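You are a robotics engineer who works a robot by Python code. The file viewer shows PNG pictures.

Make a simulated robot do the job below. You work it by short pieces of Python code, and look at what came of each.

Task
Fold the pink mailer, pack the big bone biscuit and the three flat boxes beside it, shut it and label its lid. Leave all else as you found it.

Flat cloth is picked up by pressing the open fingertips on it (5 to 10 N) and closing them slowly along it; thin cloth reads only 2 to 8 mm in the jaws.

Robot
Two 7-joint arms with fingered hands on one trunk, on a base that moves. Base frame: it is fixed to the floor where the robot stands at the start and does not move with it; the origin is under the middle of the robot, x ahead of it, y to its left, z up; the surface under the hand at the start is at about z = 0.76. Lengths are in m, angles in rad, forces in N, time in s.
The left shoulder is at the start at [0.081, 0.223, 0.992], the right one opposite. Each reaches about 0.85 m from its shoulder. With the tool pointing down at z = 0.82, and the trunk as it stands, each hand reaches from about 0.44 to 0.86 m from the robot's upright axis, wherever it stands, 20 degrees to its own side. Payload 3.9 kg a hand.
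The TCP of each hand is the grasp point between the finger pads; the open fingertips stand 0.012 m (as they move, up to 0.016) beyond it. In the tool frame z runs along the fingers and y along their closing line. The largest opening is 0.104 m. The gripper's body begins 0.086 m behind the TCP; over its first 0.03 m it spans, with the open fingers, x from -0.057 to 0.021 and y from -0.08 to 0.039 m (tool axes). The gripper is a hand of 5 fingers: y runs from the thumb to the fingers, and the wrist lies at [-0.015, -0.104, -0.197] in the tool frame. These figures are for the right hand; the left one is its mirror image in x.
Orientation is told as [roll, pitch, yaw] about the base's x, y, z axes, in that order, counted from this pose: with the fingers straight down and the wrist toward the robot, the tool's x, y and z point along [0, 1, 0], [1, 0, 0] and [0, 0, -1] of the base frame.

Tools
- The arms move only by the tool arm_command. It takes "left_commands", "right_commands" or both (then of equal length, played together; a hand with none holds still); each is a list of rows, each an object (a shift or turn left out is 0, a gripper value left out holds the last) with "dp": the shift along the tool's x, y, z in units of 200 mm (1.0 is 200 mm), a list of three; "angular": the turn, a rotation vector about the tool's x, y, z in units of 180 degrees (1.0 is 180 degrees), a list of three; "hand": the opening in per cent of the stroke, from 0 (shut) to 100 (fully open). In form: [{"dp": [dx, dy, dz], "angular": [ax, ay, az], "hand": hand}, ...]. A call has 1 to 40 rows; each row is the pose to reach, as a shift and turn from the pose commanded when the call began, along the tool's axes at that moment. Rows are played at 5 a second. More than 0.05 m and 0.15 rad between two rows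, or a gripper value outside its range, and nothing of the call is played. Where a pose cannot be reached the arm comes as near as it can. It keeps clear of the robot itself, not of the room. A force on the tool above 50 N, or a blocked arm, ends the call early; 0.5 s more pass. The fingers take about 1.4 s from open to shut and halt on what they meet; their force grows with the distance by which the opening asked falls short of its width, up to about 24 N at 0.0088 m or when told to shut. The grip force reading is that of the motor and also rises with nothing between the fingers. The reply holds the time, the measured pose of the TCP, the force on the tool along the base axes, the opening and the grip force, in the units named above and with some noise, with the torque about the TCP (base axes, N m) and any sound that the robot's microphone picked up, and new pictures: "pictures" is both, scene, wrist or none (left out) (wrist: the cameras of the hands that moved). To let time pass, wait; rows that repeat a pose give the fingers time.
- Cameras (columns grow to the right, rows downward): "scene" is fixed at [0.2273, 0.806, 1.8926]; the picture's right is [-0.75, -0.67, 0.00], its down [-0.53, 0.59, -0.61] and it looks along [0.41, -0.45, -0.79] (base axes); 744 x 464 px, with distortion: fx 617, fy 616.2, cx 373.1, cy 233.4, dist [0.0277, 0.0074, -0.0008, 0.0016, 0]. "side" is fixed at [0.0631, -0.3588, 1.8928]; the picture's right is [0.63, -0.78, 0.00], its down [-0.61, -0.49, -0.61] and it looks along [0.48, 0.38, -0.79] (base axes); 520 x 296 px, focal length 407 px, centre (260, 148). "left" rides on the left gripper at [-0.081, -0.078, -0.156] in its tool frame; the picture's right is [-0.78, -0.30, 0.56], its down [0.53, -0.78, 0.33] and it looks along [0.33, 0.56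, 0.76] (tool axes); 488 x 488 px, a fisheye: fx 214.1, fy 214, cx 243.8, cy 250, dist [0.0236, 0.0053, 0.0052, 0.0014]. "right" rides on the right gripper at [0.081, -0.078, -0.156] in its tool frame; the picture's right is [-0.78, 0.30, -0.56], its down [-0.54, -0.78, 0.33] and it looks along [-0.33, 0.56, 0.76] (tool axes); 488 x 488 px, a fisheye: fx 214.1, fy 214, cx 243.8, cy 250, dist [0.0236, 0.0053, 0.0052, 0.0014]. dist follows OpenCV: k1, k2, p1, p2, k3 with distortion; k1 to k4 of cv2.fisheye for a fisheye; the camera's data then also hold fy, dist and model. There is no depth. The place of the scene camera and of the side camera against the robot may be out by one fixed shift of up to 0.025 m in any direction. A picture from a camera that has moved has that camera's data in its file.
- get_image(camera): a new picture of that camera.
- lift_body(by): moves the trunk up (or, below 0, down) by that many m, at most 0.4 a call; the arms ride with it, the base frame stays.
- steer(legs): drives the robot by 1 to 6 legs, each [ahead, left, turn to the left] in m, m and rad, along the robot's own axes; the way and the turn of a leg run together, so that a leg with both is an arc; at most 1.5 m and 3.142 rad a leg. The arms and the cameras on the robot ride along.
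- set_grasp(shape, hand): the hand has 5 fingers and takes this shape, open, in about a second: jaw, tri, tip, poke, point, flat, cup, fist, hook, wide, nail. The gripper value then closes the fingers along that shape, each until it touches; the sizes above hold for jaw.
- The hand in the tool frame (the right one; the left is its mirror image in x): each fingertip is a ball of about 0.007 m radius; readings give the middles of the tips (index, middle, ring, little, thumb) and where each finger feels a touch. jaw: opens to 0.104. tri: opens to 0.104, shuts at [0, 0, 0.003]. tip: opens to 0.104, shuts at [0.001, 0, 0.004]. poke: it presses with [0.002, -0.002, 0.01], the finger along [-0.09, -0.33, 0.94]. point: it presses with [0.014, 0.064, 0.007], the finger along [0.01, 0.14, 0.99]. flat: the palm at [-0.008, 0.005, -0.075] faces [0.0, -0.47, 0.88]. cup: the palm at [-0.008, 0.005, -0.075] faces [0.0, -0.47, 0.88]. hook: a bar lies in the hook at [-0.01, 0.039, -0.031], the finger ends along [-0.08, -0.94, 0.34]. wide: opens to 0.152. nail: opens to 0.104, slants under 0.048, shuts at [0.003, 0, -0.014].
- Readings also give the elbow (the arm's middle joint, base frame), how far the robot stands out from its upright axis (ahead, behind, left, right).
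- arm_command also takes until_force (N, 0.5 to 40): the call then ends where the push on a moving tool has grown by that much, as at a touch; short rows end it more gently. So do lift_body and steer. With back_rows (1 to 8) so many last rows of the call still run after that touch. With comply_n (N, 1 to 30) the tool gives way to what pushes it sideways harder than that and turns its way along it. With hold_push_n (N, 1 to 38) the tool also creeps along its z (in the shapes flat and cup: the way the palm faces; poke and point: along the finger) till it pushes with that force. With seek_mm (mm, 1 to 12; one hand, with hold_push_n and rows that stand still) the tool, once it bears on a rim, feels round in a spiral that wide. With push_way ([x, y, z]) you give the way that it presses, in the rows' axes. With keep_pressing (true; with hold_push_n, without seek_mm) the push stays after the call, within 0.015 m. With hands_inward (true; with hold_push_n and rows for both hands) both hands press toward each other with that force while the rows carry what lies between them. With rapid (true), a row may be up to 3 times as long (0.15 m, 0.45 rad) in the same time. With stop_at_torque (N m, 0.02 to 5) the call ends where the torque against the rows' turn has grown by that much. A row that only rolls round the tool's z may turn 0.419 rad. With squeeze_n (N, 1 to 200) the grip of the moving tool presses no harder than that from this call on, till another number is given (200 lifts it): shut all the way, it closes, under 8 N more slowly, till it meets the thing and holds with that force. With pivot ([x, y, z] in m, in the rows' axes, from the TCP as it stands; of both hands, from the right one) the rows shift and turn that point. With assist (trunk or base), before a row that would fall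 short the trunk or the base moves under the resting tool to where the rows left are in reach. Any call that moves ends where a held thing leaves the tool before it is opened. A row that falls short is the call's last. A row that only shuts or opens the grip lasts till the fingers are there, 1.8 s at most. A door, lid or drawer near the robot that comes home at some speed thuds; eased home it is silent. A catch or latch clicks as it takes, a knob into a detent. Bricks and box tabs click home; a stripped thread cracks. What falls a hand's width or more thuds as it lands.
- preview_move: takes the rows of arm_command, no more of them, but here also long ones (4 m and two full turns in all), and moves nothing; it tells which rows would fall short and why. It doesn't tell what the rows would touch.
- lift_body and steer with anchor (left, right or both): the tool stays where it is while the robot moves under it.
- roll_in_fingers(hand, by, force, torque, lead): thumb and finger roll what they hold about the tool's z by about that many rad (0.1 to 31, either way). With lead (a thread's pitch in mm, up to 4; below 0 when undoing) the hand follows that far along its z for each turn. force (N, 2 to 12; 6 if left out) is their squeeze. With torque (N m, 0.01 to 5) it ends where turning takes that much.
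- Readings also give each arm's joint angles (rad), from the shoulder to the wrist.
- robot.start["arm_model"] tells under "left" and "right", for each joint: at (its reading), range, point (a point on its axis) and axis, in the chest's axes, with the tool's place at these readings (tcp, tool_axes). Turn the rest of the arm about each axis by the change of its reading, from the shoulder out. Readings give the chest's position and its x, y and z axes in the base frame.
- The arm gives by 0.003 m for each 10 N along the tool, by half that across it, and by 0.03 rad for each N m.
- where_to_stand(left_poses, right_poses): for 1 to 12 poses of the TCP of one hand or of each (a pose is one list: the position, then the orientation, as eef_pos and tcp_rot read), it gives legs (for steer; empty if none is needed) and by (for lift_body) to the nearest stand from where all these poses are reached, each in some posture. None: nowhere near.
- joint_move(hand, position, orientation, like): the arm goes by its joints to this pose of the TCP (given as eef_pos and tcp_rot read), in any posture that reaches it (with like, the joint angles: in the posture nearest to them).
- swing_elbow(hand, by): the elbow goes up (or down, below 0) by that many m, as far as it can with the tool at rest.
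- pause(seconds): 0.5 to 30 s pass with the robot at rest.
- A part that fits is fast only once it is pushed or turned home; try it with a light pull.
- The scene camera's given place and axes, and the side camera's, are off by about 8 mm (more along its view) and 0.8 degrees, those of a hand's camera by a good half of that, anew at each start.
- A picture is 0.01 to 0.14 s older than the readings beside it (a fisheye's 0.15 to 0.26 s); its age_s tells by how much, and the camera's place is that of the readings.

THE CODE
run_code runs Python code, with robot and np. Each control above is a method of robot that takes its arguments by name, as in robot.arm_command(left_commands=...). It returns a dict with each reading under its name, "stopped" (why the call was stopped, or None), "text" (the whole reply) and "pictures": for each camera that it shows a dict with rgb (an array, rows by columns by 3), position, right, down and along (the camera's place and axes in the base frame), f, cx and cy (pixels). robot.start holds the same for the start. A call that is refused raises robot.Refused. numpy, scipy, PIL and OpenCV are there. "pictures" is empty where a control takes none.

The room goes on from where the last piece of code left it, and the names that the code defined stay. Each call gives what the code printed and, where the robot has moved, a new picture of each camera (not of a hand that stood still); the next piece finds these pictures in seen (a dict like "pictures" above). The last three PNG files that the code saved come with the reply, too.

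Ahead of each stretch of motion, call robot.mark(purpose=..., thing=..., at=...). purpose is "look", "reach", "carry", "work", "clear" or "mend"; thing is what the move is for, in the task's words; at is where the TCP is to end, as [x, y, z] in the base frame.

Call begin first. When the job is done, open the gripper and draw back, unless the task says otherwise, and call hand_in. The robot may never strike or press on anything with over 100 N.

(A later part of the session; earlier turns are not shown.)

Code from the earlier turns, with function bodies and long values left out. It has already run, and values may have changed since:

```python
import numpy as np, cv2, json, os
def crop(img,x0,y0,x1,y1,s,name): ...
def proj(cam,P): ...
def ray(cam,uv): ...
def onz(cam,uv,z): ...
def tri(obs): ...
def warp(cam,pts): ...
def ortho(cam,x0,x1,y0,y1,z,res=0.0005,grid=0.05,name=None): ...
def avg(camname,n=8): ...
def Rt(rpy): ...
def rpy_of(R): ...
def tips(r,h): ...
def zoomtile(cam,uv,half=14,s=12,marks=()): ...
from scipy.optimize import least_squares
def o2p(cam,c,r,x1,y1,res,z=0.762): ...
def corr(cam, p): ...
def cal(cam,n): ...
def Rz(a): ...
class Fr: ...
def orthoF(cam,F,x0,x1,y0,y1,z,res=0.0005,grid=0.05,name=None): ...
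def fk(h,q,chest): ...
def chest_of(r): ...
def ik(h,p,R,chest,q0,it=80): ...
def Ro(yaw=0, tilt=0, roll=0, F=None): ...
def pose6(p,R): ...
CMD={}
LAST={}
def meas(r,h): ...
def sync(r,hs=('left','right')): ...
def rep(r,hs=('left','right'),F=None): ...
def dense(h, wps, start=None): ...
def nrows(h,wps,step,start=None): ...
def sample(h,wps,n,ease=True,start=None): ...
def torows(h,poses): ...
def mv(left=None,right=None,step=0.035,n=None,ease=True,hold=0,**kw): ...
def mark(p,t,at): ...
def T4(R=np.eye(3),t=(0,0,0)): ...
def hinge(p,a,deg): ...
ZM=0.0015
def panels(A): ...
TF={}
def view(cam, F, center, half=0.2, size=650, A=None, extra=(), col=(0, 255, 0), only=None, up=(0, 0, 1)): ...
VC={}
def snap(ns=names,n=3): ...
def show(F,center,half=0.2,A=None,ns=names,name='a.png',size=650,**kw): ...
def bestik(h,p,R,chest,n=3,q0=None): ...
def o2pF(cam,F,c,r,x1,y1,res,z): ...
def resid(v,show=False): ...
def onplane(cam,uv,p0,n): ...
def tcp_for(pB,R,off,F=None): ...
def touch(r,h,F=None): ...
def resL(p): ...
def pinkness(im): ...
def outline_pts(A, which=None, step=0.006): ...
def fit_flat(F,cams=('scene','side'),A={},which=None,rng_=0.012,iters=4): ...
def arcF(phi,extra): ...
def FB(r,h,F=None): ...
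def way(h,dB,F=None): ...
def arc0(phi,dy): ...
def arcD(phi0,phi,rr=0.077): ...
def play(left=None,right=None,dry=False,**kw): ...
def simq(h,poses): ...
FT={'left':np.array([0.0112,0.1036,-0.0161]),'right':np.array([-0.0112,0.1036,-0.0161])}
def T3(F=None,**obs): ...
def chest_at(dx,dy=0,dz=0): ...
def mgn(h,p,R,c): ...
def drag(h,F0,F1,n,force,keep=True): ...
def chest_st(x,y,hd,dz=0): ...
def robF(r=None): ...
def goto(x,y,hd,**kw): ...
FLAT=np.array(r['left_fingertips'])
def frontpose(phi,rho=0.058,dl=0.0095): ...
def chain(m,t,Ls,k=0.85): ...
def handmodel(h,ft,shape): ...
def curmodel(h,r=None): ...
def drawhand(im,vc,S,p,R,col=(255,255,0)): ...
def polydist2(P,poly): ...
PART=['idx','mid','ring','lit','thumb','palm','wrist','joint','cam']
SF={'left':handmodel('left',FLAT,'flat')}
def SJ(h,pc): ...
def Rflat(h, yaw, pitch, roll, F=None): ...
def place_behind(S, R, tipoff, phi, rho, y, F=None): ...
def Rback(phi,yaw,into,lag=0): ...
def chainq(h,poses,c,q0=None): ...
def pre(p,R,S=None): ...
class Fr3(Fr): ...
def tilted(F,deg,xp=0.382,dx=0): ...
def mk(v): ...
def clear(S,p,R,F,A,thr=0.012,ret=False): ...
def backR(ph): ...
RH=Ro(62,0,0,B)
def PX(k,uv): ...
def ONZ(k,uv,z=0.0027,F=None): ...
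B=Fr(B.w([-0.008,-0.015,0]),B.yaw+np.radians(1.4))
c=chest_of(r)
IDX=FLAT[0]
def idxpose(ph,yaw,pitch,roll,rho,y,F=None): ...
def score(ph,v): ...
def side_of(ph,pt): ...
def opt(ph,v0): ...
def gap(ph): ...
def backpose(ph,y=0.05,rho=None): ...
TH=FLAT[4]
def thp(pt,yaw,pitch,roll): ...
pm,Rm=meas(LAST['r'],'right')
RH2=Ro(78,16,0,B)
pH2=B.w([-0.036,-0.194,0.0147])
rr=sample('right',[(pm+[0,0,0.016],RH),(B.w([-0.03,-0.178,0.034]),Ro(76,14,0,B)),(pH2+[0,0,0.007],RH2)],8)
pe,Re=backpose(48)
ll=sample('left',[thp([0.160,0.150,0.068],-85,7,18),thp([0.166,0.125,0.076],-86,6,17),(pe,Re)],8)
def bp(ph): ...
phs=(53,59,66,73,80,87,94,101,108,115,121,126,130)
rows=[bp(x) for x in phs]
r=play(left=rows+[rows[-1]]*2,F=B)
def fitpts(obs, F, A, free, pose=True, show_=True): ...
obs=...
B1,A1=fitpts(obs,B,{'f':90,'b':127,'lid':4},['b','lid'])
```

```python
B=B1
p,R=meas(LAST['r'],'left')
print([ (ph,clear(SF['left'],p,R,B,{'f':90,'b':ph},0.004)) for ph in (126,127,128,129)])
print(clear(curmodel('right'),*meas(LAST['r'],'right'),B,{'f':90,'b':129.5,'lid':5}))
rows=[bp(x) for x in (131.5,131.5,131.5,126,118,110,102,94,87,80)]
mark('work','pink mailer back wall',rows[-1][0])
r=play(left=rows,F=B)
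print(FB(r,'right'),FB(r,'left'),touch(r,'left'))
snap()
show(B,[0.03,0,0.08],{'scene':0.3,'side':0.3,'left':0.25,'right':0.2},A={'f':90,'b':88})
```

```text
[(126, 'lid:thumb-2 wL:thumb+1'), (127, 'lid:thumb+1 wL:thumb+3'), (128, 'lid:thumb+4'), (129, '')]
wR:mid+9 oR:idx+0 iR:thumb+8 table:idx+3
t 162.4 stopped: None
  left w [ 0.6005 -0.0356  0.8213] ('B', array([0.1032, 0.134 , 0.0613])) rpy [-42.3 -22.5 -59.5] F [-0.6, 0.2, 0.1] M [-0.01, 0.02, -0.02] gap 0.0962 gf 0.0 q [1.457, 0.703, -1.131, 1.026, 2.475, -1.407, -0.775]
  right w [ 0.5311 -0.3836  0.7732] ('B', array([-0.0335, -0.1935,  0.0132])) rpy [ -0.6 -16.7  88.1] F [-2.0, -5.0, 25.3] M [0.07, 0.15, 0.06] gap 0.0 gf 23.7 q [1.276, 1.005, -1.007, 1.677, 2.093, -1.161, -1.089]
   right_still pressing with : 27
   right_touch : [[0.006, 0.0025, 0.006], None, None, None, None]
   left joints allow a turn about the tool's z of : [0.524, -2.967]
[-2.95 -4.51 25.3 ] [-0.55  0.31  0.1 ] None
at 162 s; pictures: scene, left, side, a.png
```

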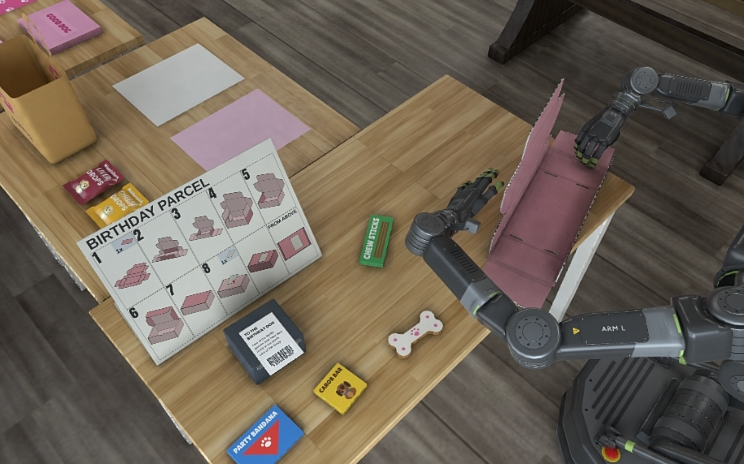

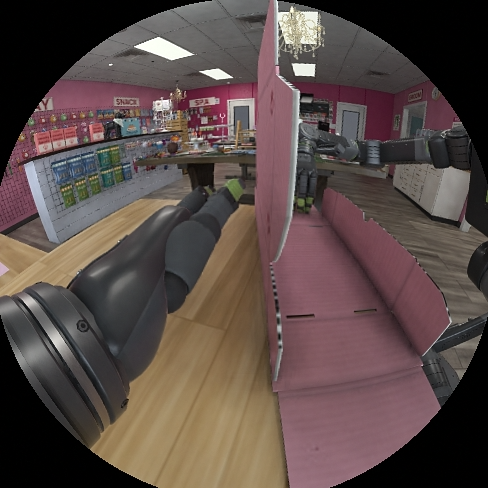

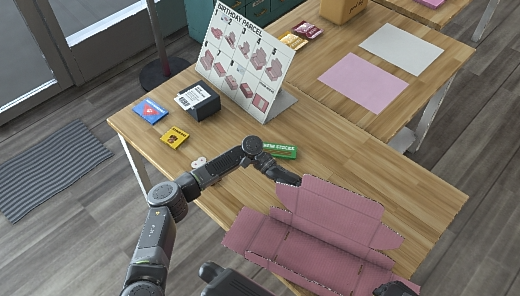

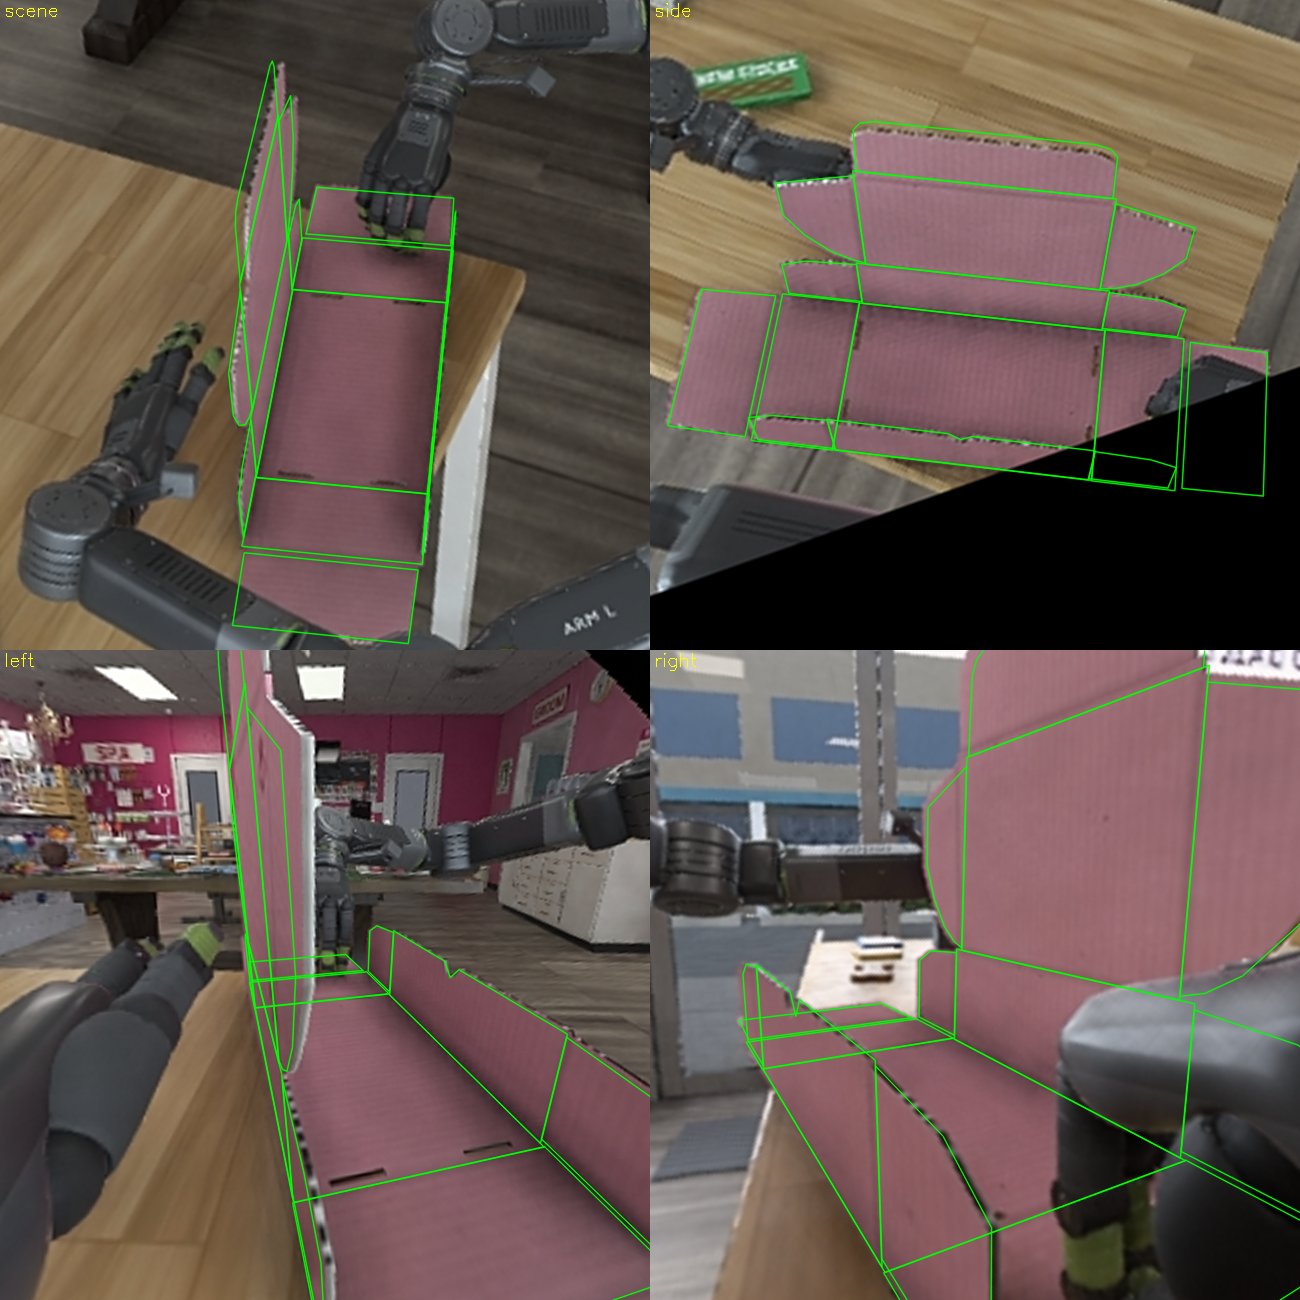

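```python
obs=[('scene','wR',(.279,-.181),(296,97)),('side','wR',(.279,-.181),(1195,231)),('scene','t',(.382,-.088),(281,65)),('scene','t',(.382,.088),(238,352)),
('side','wL',(.279,.181),(778,186)),('left','wL',(.279,.181),(308,737)),('left','wL',(.303,.111),(268,700)),('right','lid',(.31,-.111),(1207,665)),('right','lid',(.31,.111),(966,757)),
('left','base',(-.0265,.116),(464,1152)),('left','base',(-.058,.116),(513,1144)),('left','base',(.0265,.116),(385,1171)),('left','base',(.058,.116),(329,1183)),
('scene','base',(-.0265,.116),(370,481)),('scene','base',(-.058,.116),(403,484)),('scene','base',(.058,.116),(278,472)),('scene','base',(.058,-.116),(310,294)),('scene','base',(-.058,-.116),(425,303)),('scene','iL',(-.074,.283),(410,644)),('scene','iL',(.074,.283),(233,625)),('side','iL',(-.074,.283),(667,426)),('side','iL',(.074,.283),(699,289)),('scene','iR',(.074,-.283),(318,184)),
('left','b',(.157,.12),(272,1040)),('right','b',(.157,.12),(954,949)),('left','f',(-.145,0),(454,976)),('side','f',(-.145,0),(962,440)),('right','f',(-.145,0),(797,1012))]
obs=[o for o in obs if o[1]!='b']
B,A=fitpts(obs,B,{'f':90,'b':88,'lid':1.5,'wL':4},['f','b','lid','wL'])
print(A)
show(B,[0.05,0.12,0.08],{'scene':0.16,'side':0.16,'left':0.15,'right':0.15},A=A)
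```

```text
o [ 0.5256 -0.1877  0.76  ] yaw 11.45 {'f': np.float64(89.5), 'b': np.float64(91.6), 'lid': np.float64(-4.1), 'wL': np.float64(0.0)} res [[-1.0, -2.0], [-0.0, 1.0], [-6.0, 0.0], [3.0, -121.0], [-3.0, 1.0], [-1.0, 3.0], [-3.0, 3.0], [-2.0, -1.0], [-3.0, -1.0], [-1.0, 1.0], [-3.0, -0.0], [-2.0, 0.0], [-1.0, -0.0], [2.0, 1.0], [3.0, 1.0], [1.0, 1.0], [2.0, 1.0], [1.0, 2.0], [-1.0, -1.0], [-0.0, -0.0], [1.0, -0.0], [2.0, 0.0], [-2.0, 3.0], [-3.0, 1.0], [-2.0, -0.0], [-2.0, 2.0]]
{'f': np.float64(89.51932997758476), 'b': np.float64(91.64027204648332), 'lid': np.float64(-4.059826627928248), 'wL': np.float64(0.0388752806595174)}
at 162 s; pictures: a.png
```

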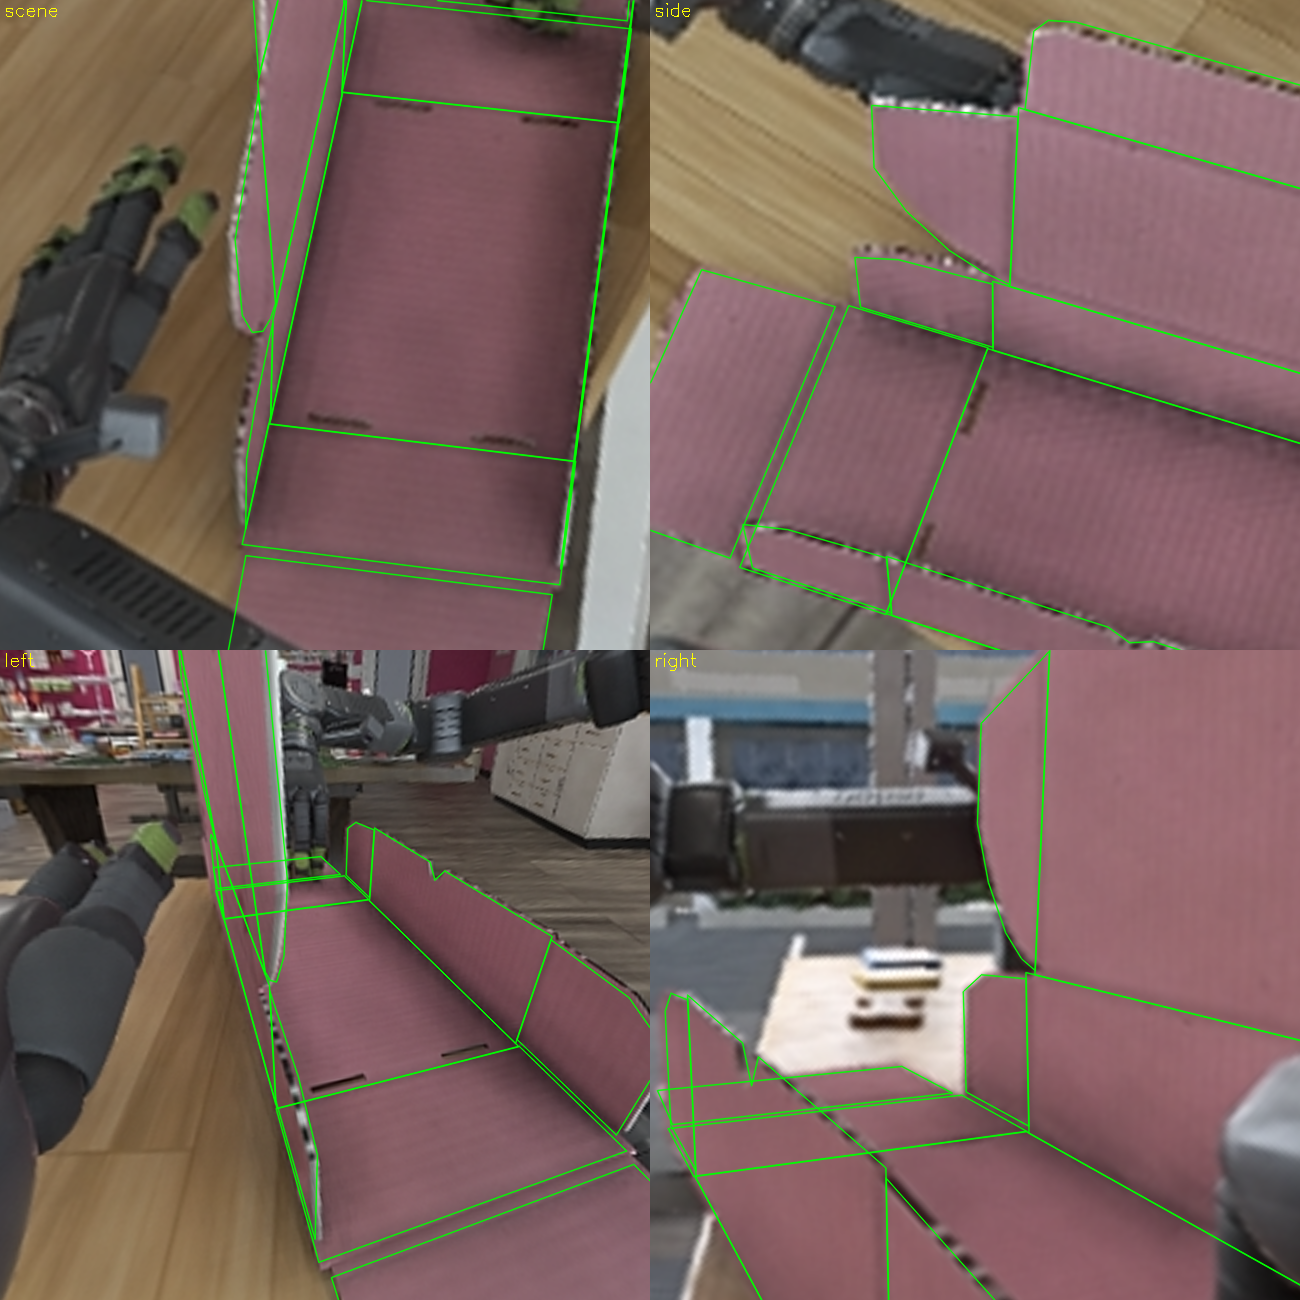

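```python
A0={'f':89.5,'b':89}
def pclear(W,rad,poly,M):
    Mi=np.linalg.inv(M); Wl=W@Mi[:3,:3].T+Mi[:3,3]; pl=(poly@Mi[:3,:3].T+Mi[:3,3])[:,:2]
    d=np.hypot(polydist2(Wl[:,:2],pl),Wl[:,2]-ZM)-0.0014-rad; i=d.argmin(); return d[i],i,Wl[i]
def earpose(h,which,th,yaw,pitch,roll,ref,r_,z=0.024,F=None,A=None,info=False):
    F=F or B; s=1 if h=='left' else -1; g=1 if which=='f' else -1; a=np.radians(th); nm=which+'e'+('L' if s>0 else 'R')
    H=np.array([-g*0.0785,s*0.12,z]); e=np.array([g*np.sin(a),s*np.cos(a),0]); n=np.array([-g*np.cos(a),s*np.sin(a),0])
    R=Rflat(h,s*yaw,pitch,roll,F); off=FLAT[ref]*[s,1,1]; An=dict(A or A0); An[nm]=th; P=panels(An); M=TF[nm].copy(); S=SF[h]
    W0=F.l((S[:,:3]-off)@R.T+F.o); dl=0.06
    for it in range(30):
        d,i,wl=pclear(W0+H+r_*e+dl*n,S[:,3],P[nm],M)
        if d<0.0003 or dl<0.0085: break
        dl-=d
    p=tcp_for(H+r_*e+dl*n,R,off,F)
    if info:
        o=clear(S,p,R,F,An,ret=True); k=min((k for k in o if k!=nm),key=lambda k:o[k][0])
        return p,R,'%s r%.3f z%.3f dl%.3f | %s:%s%+.0f'%(PART[int(S[i,4])],abs(wl[1])-0.12,abs(wl[0])-0.0785,dl,k,o[k][1],o[k][0]*1000)
    return p,R
c=chest_of(LAST['r'])
print('back')
for th,yaws in ((0,(-105,-95)),(30,(-100,-90,-80)),(60,(-90,-80,-70)),(90,(-80,-70)),(115,(-70,-60)),(137,(-70,-60,-50))):
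    for yw in yaws:
        for ref,rr in ((0,0.06),):
            p,R,t=earpose('left','b',th,yw,32,0,ref,rr,info=True); print(th,yw,ref,t,mgn('left',p,R,c))
print('front')
for th,yaws in ((0,(-75,-60)),(30,(-80,-65)),(60,(-85,-70)),(90,(-95,-80)),(115,(-105,-90)),(137,(-115,-105,-95))):
    for yw in yaws:
        for ref,rr in ((1,0.058),(2,0.062)):
            p,R,t=earpose('left','f',th,yw,32,0,ref,rr,info=True); print(th,yw,ref,t,mgn('left',p,R,c))
```

```text
back
0 -105 0 idx r0.060 z0.023 dl0.009 | table:mid+12 0.45/0.91
0 -95 0 idx r0.060 z0.023 dl0.009 | table:mid+12 0.56/0.90
30 -100 0 idx r0.060 z0.022 dl0.009 | oL:mid+9 0.55/0.90
30 -90 0 idx r0.060 z0.022 dl0.009 | oL:mid+9 0.67/0.89
30 -80 0 idx r0.060 z0.022 dl0.009 | oL:mid+10 0.76/0.90
60 -90 0 idx r0.060 z0.022 dl0.009 | oL:mid+9 0.73/0.89
60 -80 0 idx r0.060 z0.022 dl0.009 | oL:mid+9 0.64/0.90
60 -70 0 idx r0.060 z0.022 dl0.009 | oL:mid+9 0.49/0.92
90 -80 0 mid r0.035 z0.018 dl0.014 | oL:mid+9 0.57/0.90
90 -70 0 mid r0.035 z0.018 dl0.010 | oL:mid+9 0.42/0.91
115 -70 0 mid r0.038 z0.018 dl0.020 | base:mid+9 0.40/0.91
115 -60 0 mid r0.036 z0.018 dl0.016 | base:mid+9 0.27/0.91
137 -70 0 ring r0.020 z0.021 dl0.031 | base:mid+9 0.39/0.90
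137 -60 0 mid r0.040 z0.018 dl0.025 | base:mid+9 0.27/0.90
137 -50 0 mid r0.038 z0.018 dl0.021 | feL:thumb+9 0.17/0.90
front
0 -75 1 ring r0.071 z0.026 dl0.029 | oL:ring+18 0.03/1.05
0 -75 2 ring r0.062 z0.023 dl0.009 | oL:ring+15 0.01/1.05
0 -60 1 ring r0.076 z0.026 dl0.025 | oL:ring+18 X120
0 -60 2 ring r0.062 z0.023 dl0.009 | oL:ring+15 X133
30 -80 1 ring r0.079 z0.025 dl0.020 | oL:mid+14 0.22/1.02
30 -80 2 ring r0.062 z0.022 dl0.009 | oL:mid+11 0.18/1.01
30 -65 1 ring r0.081 z0.025 dl0.012 | oL:mid+14 0.03/1.04
30 -65 2 ring r0.062 z0.022 dl0.009 | oL:mid+11 X14
60 -85 1 mid r0.058 z0.022 dl0.009 | oL:mid+14 0.38/0.95
60 -85 2 ring r0.062 z0.022 dl0.009 | oL:mid+11 0.31/0.96
60 -70 1 mid r0.058 z0.022 dl0.009 | oL:mid+14 0.17/0.99
60 -70 2 mid r0.039 z0.019 dl0.013 | oL:mid+11 0.10/0.99
90 -95 1 mid r0.058 z0.022 dl0.009 | oL:mid+14 0.55/0.90
90 -95 2 mid r0.039 z0.019 dl0.015 | oL:mid+11 0.48/0.91
90 -80 1 mid r0.058 z0.022 dl0.009 | oL:mid+14 0.33/0.93
90 -80 2 mid r0.041 z0.019 dl0.021 | oL:mid+11 0.27/0.94
115 -105 1 mid r0.058 z0.022 dl0.009 | base:mid+14 0.66/0.89
115 -105 2 mid r0.041 z0.019 dl0.021 | base:mid+11 0.63/0.89
115 -90 1 idx r0.033 z0.026 dl0.010 | base:mid+14 0.46/0.90
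115 -90 2 idx r0.020 z0.023 dl0.027 | base:mid+11 0.42/0.91
137 -115 1 mid r0.058 z0.022 dl0.009 | base:mid+14 0.58/0.89
137 -115 2 mid r0.044 z0.019 dl0.025 | f:idx+10 0.58/0.89
137 -105 1 idx r0.033 z0.026 dl0.013 | base:mid+14 0.65/0.88
137 -105 2 idx r0.022 z0.023 dl0.032 | base:mid+11 0.62/0.89
137 -95 1 idx r0.034 z0.026 dl0.017 | base:mid+14 0.51/0.89
137 -95 2 idx r0.027 z0.023 dl0.038 | base:mid+11 0.49/0.89
at 162 s; pictures: none, as the robot has not moved
```

```python
def sgn(h): return 1 if h=='left' else -1
def sidept(s,phi,al,r_,dn,x):
    # point on the side panel: r_ along the inner wall (r_<0: on the outer wall below the top), dn off its outer face
    n='L' if s>0 else 'R'; panels({'o'+n:phi,'i'+n:al})
    if r_>=0: return (TF['i'+n]@[x,s*(0.2075+r_),ZM-0.0014-dn,1])[:3]
    return (TF['o'+n]@[x,s*(0.201+r_),ZM-0.0014-dn,1])[:3]
def flatside(h,phi,al,r_,x,yaw,pitch,roll=0,F=None,dn=0.0085):
    s=sgn(h); R=Rflat(h,s*yaw,pitch,roll,F); return tcp_for(sidept(s,phi,al,r_,dn,x),R,FT[h],F),R
def flatat(h,pt,yaw,pitch,roll=0,F=None):
    s=sgn(h); R=Rflat(h,s*yaw,pitch,roll,F); return tcp_for(np.array(pt)*[1,s,1],R,FT[h],F),R
EB=[(0,-98,0,0.060),(30,-92,0,0.060),(60,-84,0,0.064),(90,-75,1,0.052),(115,-68,1,0.055),(137,-62,1,0.056)]
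EF=[(0,-78,2,0.060),(30,-82,2,0.062),(60,-88,1,0.056),(90,-96,1,0.058),(115,-105,1,0.058),(137,-112,1,0.058)]
def keyposes(h):
    s=sgn(h); P=[earpose(h,'b',t,y,32,0,ref,rr) for t,y,ref,rr in EB[::5]]+[earpose(h,'f',t,y,32,0,ref,rr) for t,y,ref,rr in EF[::5]]
    if s>0: P+=[flatat(h,[-0.058,0.216,-0.022],-58,12)]
    else: P+=[flatat(h,[-0.01,0.245,-0.022],-90,12)]
    P+=[flatside(h,45,0,0.035,-0.015,-85,12),flatside(h,90,0,0.05,-0.01,-90,15),flatside(h,90,100,0.055,-0.01,-90,40)]
    P+=[(B.w([0,s*0.19,0.10]),Ro(-90*s,35,0,B)),(B.w([0,s*0.10,0.085]),Ro(-90*s,30,0,B)),(B.w([0,s*0.12,0.028]),Ro(-90*s,0,0,B))]
    P+=[(B.w([-0.005,s*0.04,0.015]),Ro(-65*s,5,0,B))]
    return P
KP={h:keyposes(h) for h in ('left','right')}
for bx,by,hd in [(-0.494,0.088,-11.4),(-0.56,0,0),(-0.62,0,0),(-0.62,0.05,0),(-0.68,0,0),(-0.58,0.09,-11.4),(-0.62,0.09,-11.4)]:
    w=B.w([bx,by,0]); cc=chest_st(w[0],w[1],B.yaw+np.radians(hd)); print(bx,by,hd,w.round(3))
    for h in KP: print('   ',h,' '.join(mgn(h,*q,cc) for q in KP[h]))
```

```text
-0.494 0.088 -11.4 [ 0.024 -0.2    0.76 ]
    left 0.53/0.90 0.24/0.90 0.04/1.05 0.61/0.89 0.22/1.02 0.18/1.00 0.52/0.88 0.47/0.93 0.60/0.82 0.54/0.84 0.56/0.90 0.42/0.88
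    right X19 0.66/0.87 0.58/0.92 0.38/0.93 0.22/0.86 0.35/0.87 0.40/0.89 0.52/0.95 0.37/0.86 0.55/0.85 0.59/0.92 0.67/0.88
-0.56 0 0 [-0.023 -0.299  0.76 ]
    left X17 0.67/0.88 0.49/0.93 0.43/0.92 0.62/0.85 0.48/0.85 0.50/0.88 0.56/0.95 0.48/0.85 0.64/0.84 0.63/0.91 0.78/0.88
    right X13 0.67/0.88 0.48/0.93 0.43/0.92 0.37/0.84 0.48/0.85 0.50/0.88 0.56/0.95 0.49/0.85 0.65/0.84 0.63/0.91 0.77/0.88
-0.62 0 0 [-0.082 -0.311  0.76 ]
    left X76 0.86/0.88 0.71/0.90 0.33/0.93 0.81/0.82 0.41/0.87 0.43/0.90 0.52/0.96 0.40/0.88 0.56/0.87 0.58/0.93 0.85/0.89
    right X76 0.87/0.88 0.70/0.90 0.33/0.93 0.22/0.88 0.42/0.87 0.44/0.90 0.52/0.96 0.41/0.88 0.57/0.87 0.58/0.93 0.86/0.89
-0.62 0.05 0 [-0.092 -0.262  0.76 ]
    left X65 0.89/0.87 0.64/0.89 0.38/0.93 0.71/0.84 0.50/0.86 0.50/0.89 0.55/0.95 0.49/0.87 0.63/0.87 0.61/0.93 0.77/0.89
    right X88 0.84/0.88 0.71/0.90 0.27/0.94 X23 0.31/0.89 0.36/0.91 0.48/0.96 0.32/0.90 0.50/0.88 0.54/0.93 0.83/0.89
-0.68 0 0 [-0.141 -0.323  0.76 ]
    left X134 0.82/0.88 0.68/0.89 X28 0.95/0.81 0.28/0.92 0.32/0.94 0.45/0.97 0.09/0.98 0.45/0.92 0.50/0.95 0.74/0.90
    right X136 0.82/0.88 0.68/0.89 X26 X51 0.30/0.91 0.33/0.94 0.45/0.97 0.14/0.97 0.46/0.92 0.50/0.95 0.74/0.90
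-0.58 0.09 -11.4 [-0.061 -0.215  0.76 ]
    left 0.40/0.93 0.56/0.88 0.31/0.98 0.51/0.90 0.42/0.99 0.66/0.84 0.65/0.87 0.61/0.94 0.63/0.83 0.79/0.84 0.68/0.91 0.75/0.88
    right X102 0.78/0.88 0.61/0.89 0.22/0.95 X43 0.23/0.91 0.30/0.93 0.46/0.97 0.25/0.92 0.44/0.89 0.52/0.94 0.81/0.89
-0.62 0.09 -11.4 [-0.1   -0.223  0.76 ]
    left X18 0.73/0.88 0.46/0.94 0.46/0.91 0.54/0.87 0.60/0.85 0.59/0.87 0.59/0.94 0.58/0.85 0.73/0.85 0.65/0.91 0.88/0.88
    right X145 0.76/0.88 0.58/0.89 X25 X77 X14 0.18/0.96 0.41/0.98 X12 0.36/0.92 0.46/0.95 0.74/0.89
at 162 s; pictures: none, as the robot has not moved
```

```python
wb=B.w([-0.54,0.0,0]); cc=chest_st(wb[0],wb[1],B.yaw); print(wb)
for yw,pt in ((-98,32),(-92,32),(-90,38),(-86,38),(-92,45)):
    p,R,t=earpose('left','b',-12,yw,pt,0,0,0.062,info=True); p2,R2,t2=earpose('left','b',0,yw,pt,0,0,0.062,info=True); print(yw,pt,mgn('left',p,R,cc),t2,mgn('left',p2,R2,cc))
Sh=curmodel('right')
for x,y,yw,tl in ((-0.02,-0.04,75,8),(-0.025,-0.04,85,8),(-0.025,-0.04,65,8),(-0.03,-0.04,55,8)):
    p=B.w([x,y,0.0147]); R=Ro(yw,tl,0,B); print(x,y,yw,mgn('right',p,R,cc),[clear(Sh,p,R,B,{'f':f,'b':b},0.02) for f,b in((90,89),(100,102))])
```

```text
[-0.0037 -0.2949  0.76  ]
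-98 32 X8 idx r0.062 z0.023 dl0.009 | table:mid+12 0.27/0.95
-92 32 0.36/0.94 idx r0.062 z0.023 dl0.009 | table:mid+12 0.39/0.93
-90 38 0.41/0.94 idx r0.062 z0.023 dl0.009 | table:mid+11 0.44/0.94
-86 38 0.46/0.93 idx r0.076 z0.034 dl0.010 | table:mid+11 0.48/0.93
-92 45 0.40/0.96 idx r0.062 z0.023 dl0.009 | table:mid+10 0.42/0.96
-0.02 -0.04 75 0.70/0.87 ['base:idx+1 table:idx+4', 'base:idx+1 f:thumb+16 lid:palm+19 wR:joint+18 table:idx+4']
-0.025 -0.04 85 0.77/0.87 ['base:idx+1 table:idx+4', 'base:idx+1 f:thumb+19 wR:joint+0 table:idx+4']
-0.025 -0.04 65 0.59/0.87 ['base:idx+1 f:thumb+17 table:idx+4', 'base:idx+1 f:thumb+3 table:idx+4']
-0.03 -0.04 55 0.49/0.87 ['base:idx+1 f:thumb+4 table:idx+4', 'base:idx+1 f:thumb-8 table:idx+4']
at 162 s; pictures: none, as the robot has not moved
```

```python
r=LAST['r']; pm,Rm=meas(r,'right'); Fm=np.array(r['right_contact_force'])
CMD['right']=(pm-Fm*0.0004,RH2)
RH3=Ro(73,6,0,B); pH3=B.w([-0.018,-0.055,0.0147])
rr=sample('right',[(pm+[0,0,0.018],RH2),(B.w([-0.022,-0.08,0.036]),Ro(74,8,0,B)),(pH3+[0,0,0.014],RH3)],9)
pe,Re=earpose('left','b',-13,-92,34,0,0,0.062)
print(B.l(CMD['left'][0]+CMD['left'][1]@IDX))
Rq=Rflat('left',-93,22,18,B)
ll=sample('left',[(tcp_for([0.122,0.165,0.075],Rq,IDX,B),Rq),(pe,Re)],9)
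for a,b in zip(ll,rr): print(clear(SF['left'],a[0],a[1],B,A0,0.015),'|',clear(Sh,b[0],b[1],B,A0,0.015))
play(left=ll,right=rr,dry=True);
```

```text
[0.1349 0.0606 0.1224]
 | oR:idx+6 iR:thumb+13 table:idx+9
 | 
 | 
 | 
 | 
 | 
 | 
 | 
table:mid+12 | 
PREVIEW 9 rows: every row is in reach
left fingertips at the last pose, as now bent (base frame): [[0.593, 0.009, 0.786], [0.618, 0.003, 0.78], [0.637, 0.017, 0.781], [0.656, 0.042, 0.796], [0.558, 0.044, 0.805]]
right fingertips at the last pose, as now bent (base frame): [[0.512, -0.244, 0.782], [0.529, -0.243, 0.782], [0.545, -0.246, 0.785], [0.561, -0.247, 0.798], [0.52, -0.246, 0.785]]
at 162 s; pictures: scene, side
```

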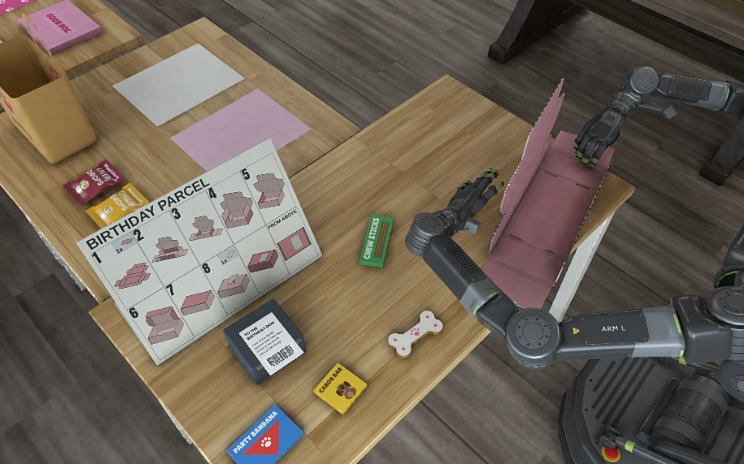

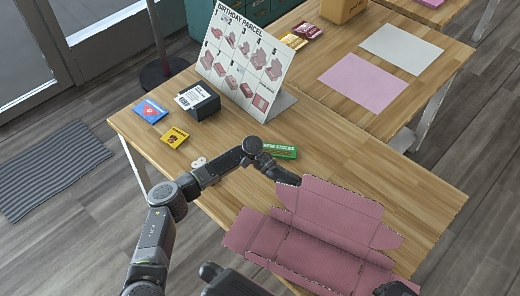

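```python
mark('reach','pink mailer left back ear',pe)
r=play(left=ll,right=rr,F=B)
r=goto(wb[0],wb[1],B.yaw,anchor='both'); rep(r,F=B)
print(B.l(pe).round(4),B.l(tips(r,'left')).round(4))
```

```text
t 165.4 stopped: None
  left w [0.5892 0.1036 0.7532] ('B', array([ 0.1202,  0.2729, -0.0068])) rpy [  0.1  -4.  -80.6] F [-0.3, 0.2, 0.3] M [0.01, -0.01, -0.01] gap 0.0962 gf 0.2 q [1.503, 1.009, -1.225, 1.346, 2.04, -1.297, -1.187]
  right w [ 0.5183 -0.2481  0.7863] ('B', array([-0.0191, -0.0577,  0.0263])) rpy [-0.3 -6.2 84.5] F [-0.1, -0.2, -0.2] M [-0.01, 0.0, 0.0] gap 0.0 gf 24.1 q [1.477, 0.719, -1.185, 1.845, 1.672, -1.091, -0.463]
   left joints allow a turn about the tool's z of : [1.92, -3.84]
   right joints allow a turn about the tool's z of : [2.967, -2.793]
steer None [-0.0043, -0.2942, 0.2] (np.float64(-0.003663882784879946), np.float64(-0.29493715974143764), np.float64(0.1998803043245697))
t 168.1 stopped: None
  left w [0.5894 0.1034 0.7544] ('B', array([ 0.1203,  0.2727, -0.0056])) rpy [ -0.2  -3.7 -80.2] F [0.1, 0.2, 1.2] M [0.01, 0.01, 0.0] gap 0.0962 gf 0.1 q [1.656, 0.508, -1.222, 0.525, 1.979, -1.6, -1.597]
  right w [ 0.517  -0.2466  0.784 ] ('B', array([-0.0201, -0.056 ,  0.024 ])) rpy [-0.1 -6.1 84.5] F [0.3, 0.5, -0.3] M [0.01, -0.02, 0.03] gap 0.0 gf 23.9 q [1.484, 0.731, -1.194, 1.838, 1.546, -1.042, -0.267]
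[ 0.1195  0.2722 -0.007 ] [[0.1061 0.1793 0.0262]
 [0.1286 0.1678 0.0202]
 [0.1499 0.1791 0.0206]
 [0.1736 0.1983 0.0355]
 [0.0788 0.2215 0.0452]]
at 168 s; pictures: scene, right, left, side
```

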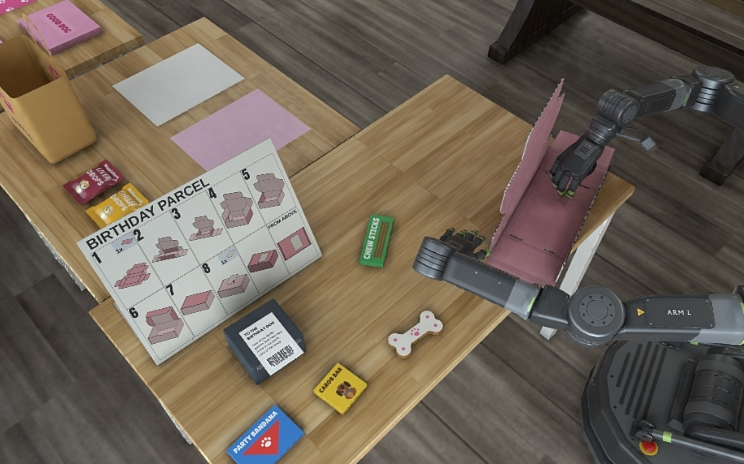

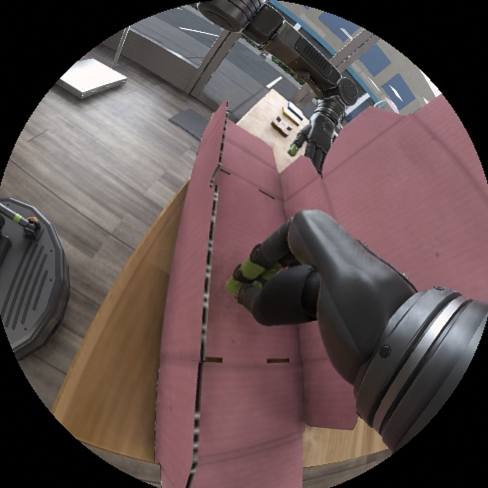

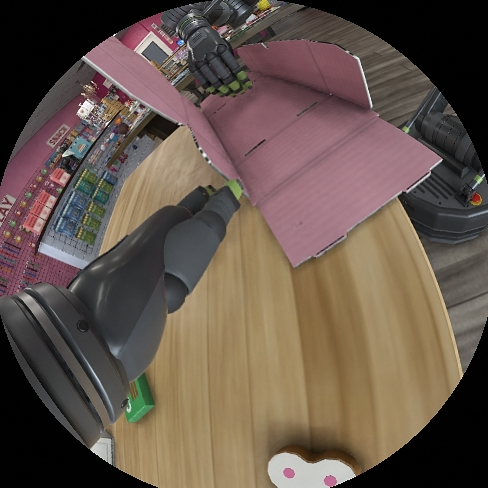

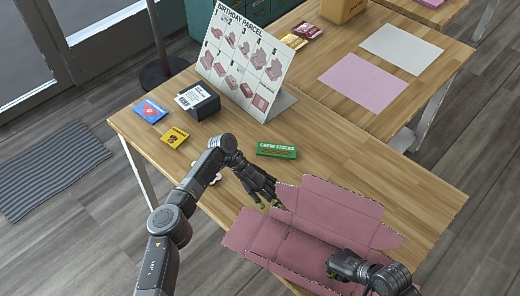

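```python
mark('work','pink mailer base (hold it down)',pH3)
r=play(right=[CMD['right']]*5,hold_push_n=24,keep_pressing=True,F=B,quiet=True); print(B.l(meas(r,'right')[0]).round(4),r['right_contact_force'])
snap()
show(B,[0.03,0.12,0.04],{'scene':0.2,'side':0.2,'left':0.15,'right':0.15},A=A0)
EB=[(0,-92,0,0.062),(15,-91,0,0.061),(30,-89,0,0.061),(45,-86,0,0.062),(60,-82,0,0.063),(75,-78,0,0.068),(90,-74,1,0.052),(105,-70,1,0.054),(120,-66,1,0.055),(130,-63,1,0.056),(138,-61,1,0.056)]
cc=chest_of(r); rowsB=[]
for t,y,ref,rr_ in EB:
    p,R,tx=earpose('left','b',t,y,33,0,ref,rr_,z=0.025 if ref==0 else 0.021,info=True); rowsB.append((p,R)); print(t,tx,mgn('left',p,R,cc),B.l(p+R@IDX).round(3))
```

```text
[-0.0186 -0.0524  0.0132] [-1.9, -3.4, 23.5]
0 idx r0.062 z0.024 dl0.009 | table:mid+13 0.39/0.93 [0.088 0.182 0.025]
15 idx r0.061 z0.023 dl0.009 | table:mid+13 0.43/0.92 [0.072 0.181 0.025]
30 idx r0.061 z0.023 dl0.009 | oL:mid+10 0.49/0.91 [0.056 0.177 0.025]
45 idx r0.062 z0.023 dl0.009 | oL:mid+10 0.55/0.90 [0.041 0.17  0.025]
60 idx r0.063 z0.023 dl0.009 | oL:mid+10 0.62/0.89 [0.028 0.159 0.025]
75 idx r0.068 z0.022 dl0.009 | oL:mid+10 0.69/0.89 [0.015 0.146 0.025]
90 mid r0.052 z0.019 dl0.009 | oL:mid+11 0.77/0.88 [0.001 0.131 0.025]
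105 mid r0.054 z0.019 dl0.009 | base:mid+11 0.73/0.88 [-0.001  0.115  0.025]
120 mid r0.055 z0.019 dl0.009 | base:mid+11 0.66/0.88 [0.001 0.099 0.025]
130 mid r0.056 z0.019 dl0.009 | base:mid+11 0.62/0.88 [0.005 0.088 0.025]
138 mid r0.056 z0.019 dl0.009 | base:mid+11 0.60/0.88 [0.009 0.081 0.025]
at 169 s; pictures: scene, right, side, a.png
```

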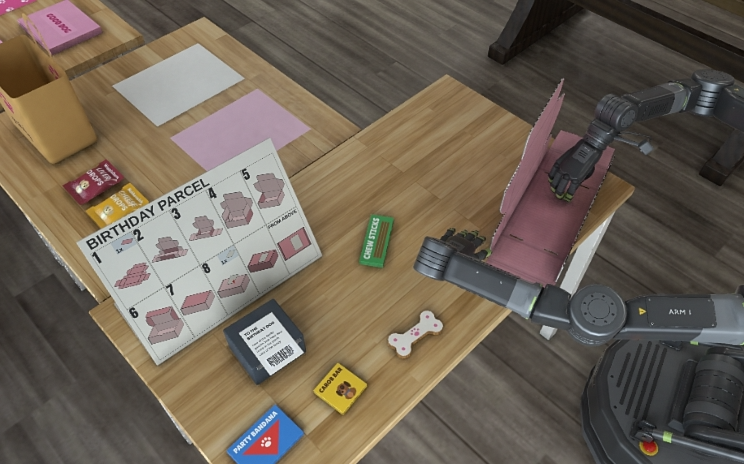

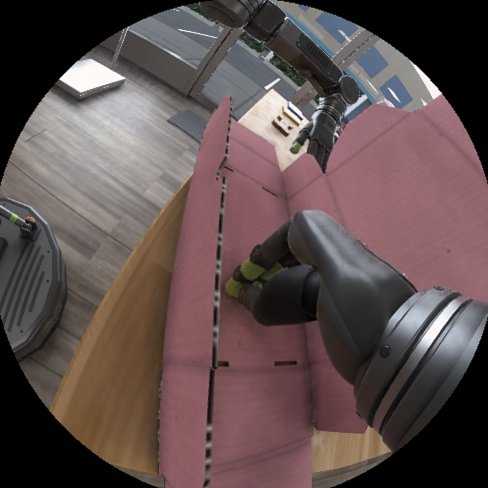

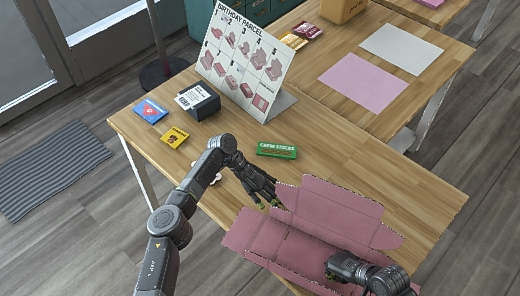

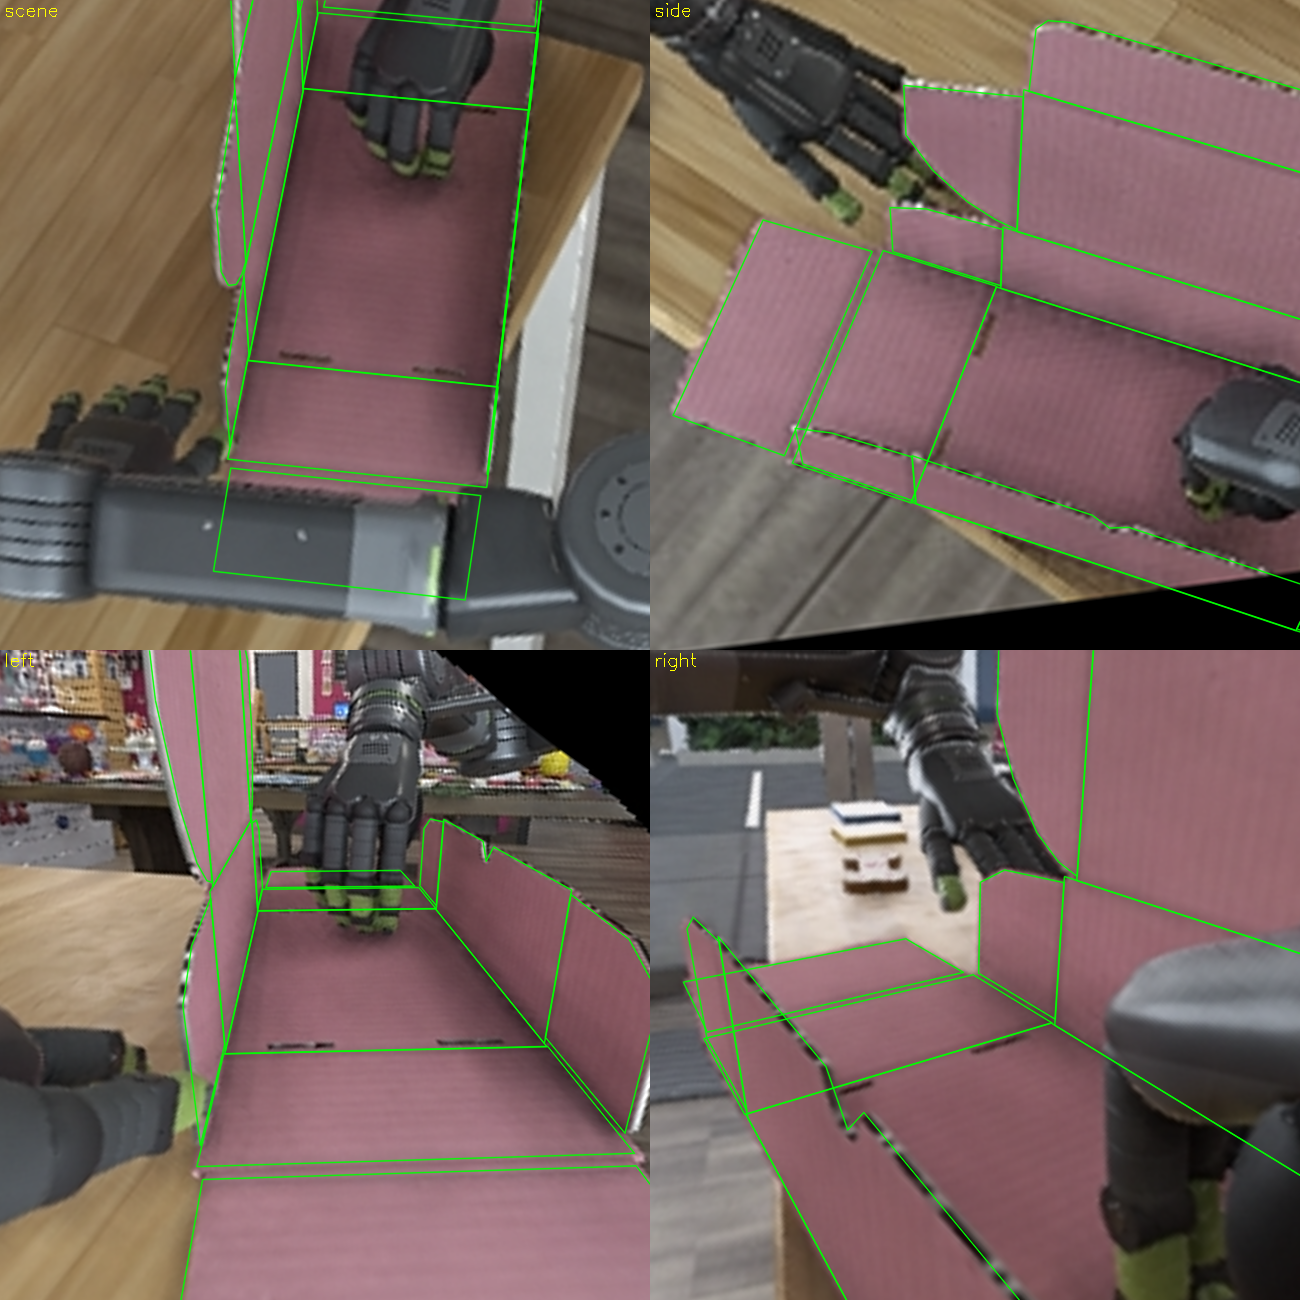

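```python
mark('work','pink mailer left back ear',rowsB[-1][0])
r=play(left=rowsB,F=B); print(FB(r,'left'),touch(r,'left'))
snap()
show(B,[0.03,0.12,0.04],{'scene':0.2,'side':0.2,'left':0.15,'right':0.15},A=dict(A0,beL=138))
```

```text
t 172.6 stopped: None
  left w [ 0.4663 -0.0267  0.753 ] ('B', array([-0.0261,  0.1696, -0.007 ])) rpy [  0.   -4.9 -49.5] F [-1.3, 0.0, -0.4] M [-0.01, -0.06, -0.01] gap 0.0002 gf 0.0 q [1.466, 1.037, -1.286, 1.922, 1.574, -0.895, -0.272]
  right w [ 0.5179 -0.2425  0.7732] ('B', array([-0.0184, -0.0522,  0.0132])) rpy [-0.1 -6.8 84.5] F [-1.7, -3.0, 22.7] M [0.08, 0.12, 0.0] gap 0.0 gf 24.2 q [1.456, 0.723, -1.197, 1.822, 1.532, -1.014, -0.286]
   left_touch : [None, [0.0142, 0.1155, -0.0198], None, None, None]
   right_still pressing with : 24
   left joints allow a turn about the tool's z of : [2.967, -2.793]
[-1.27  0.26 -0.4 ] [None, [0.0413, 0.0773, 0.0225], None, None, None]
at 173 s; pictures: scene, left, side, a.png
```

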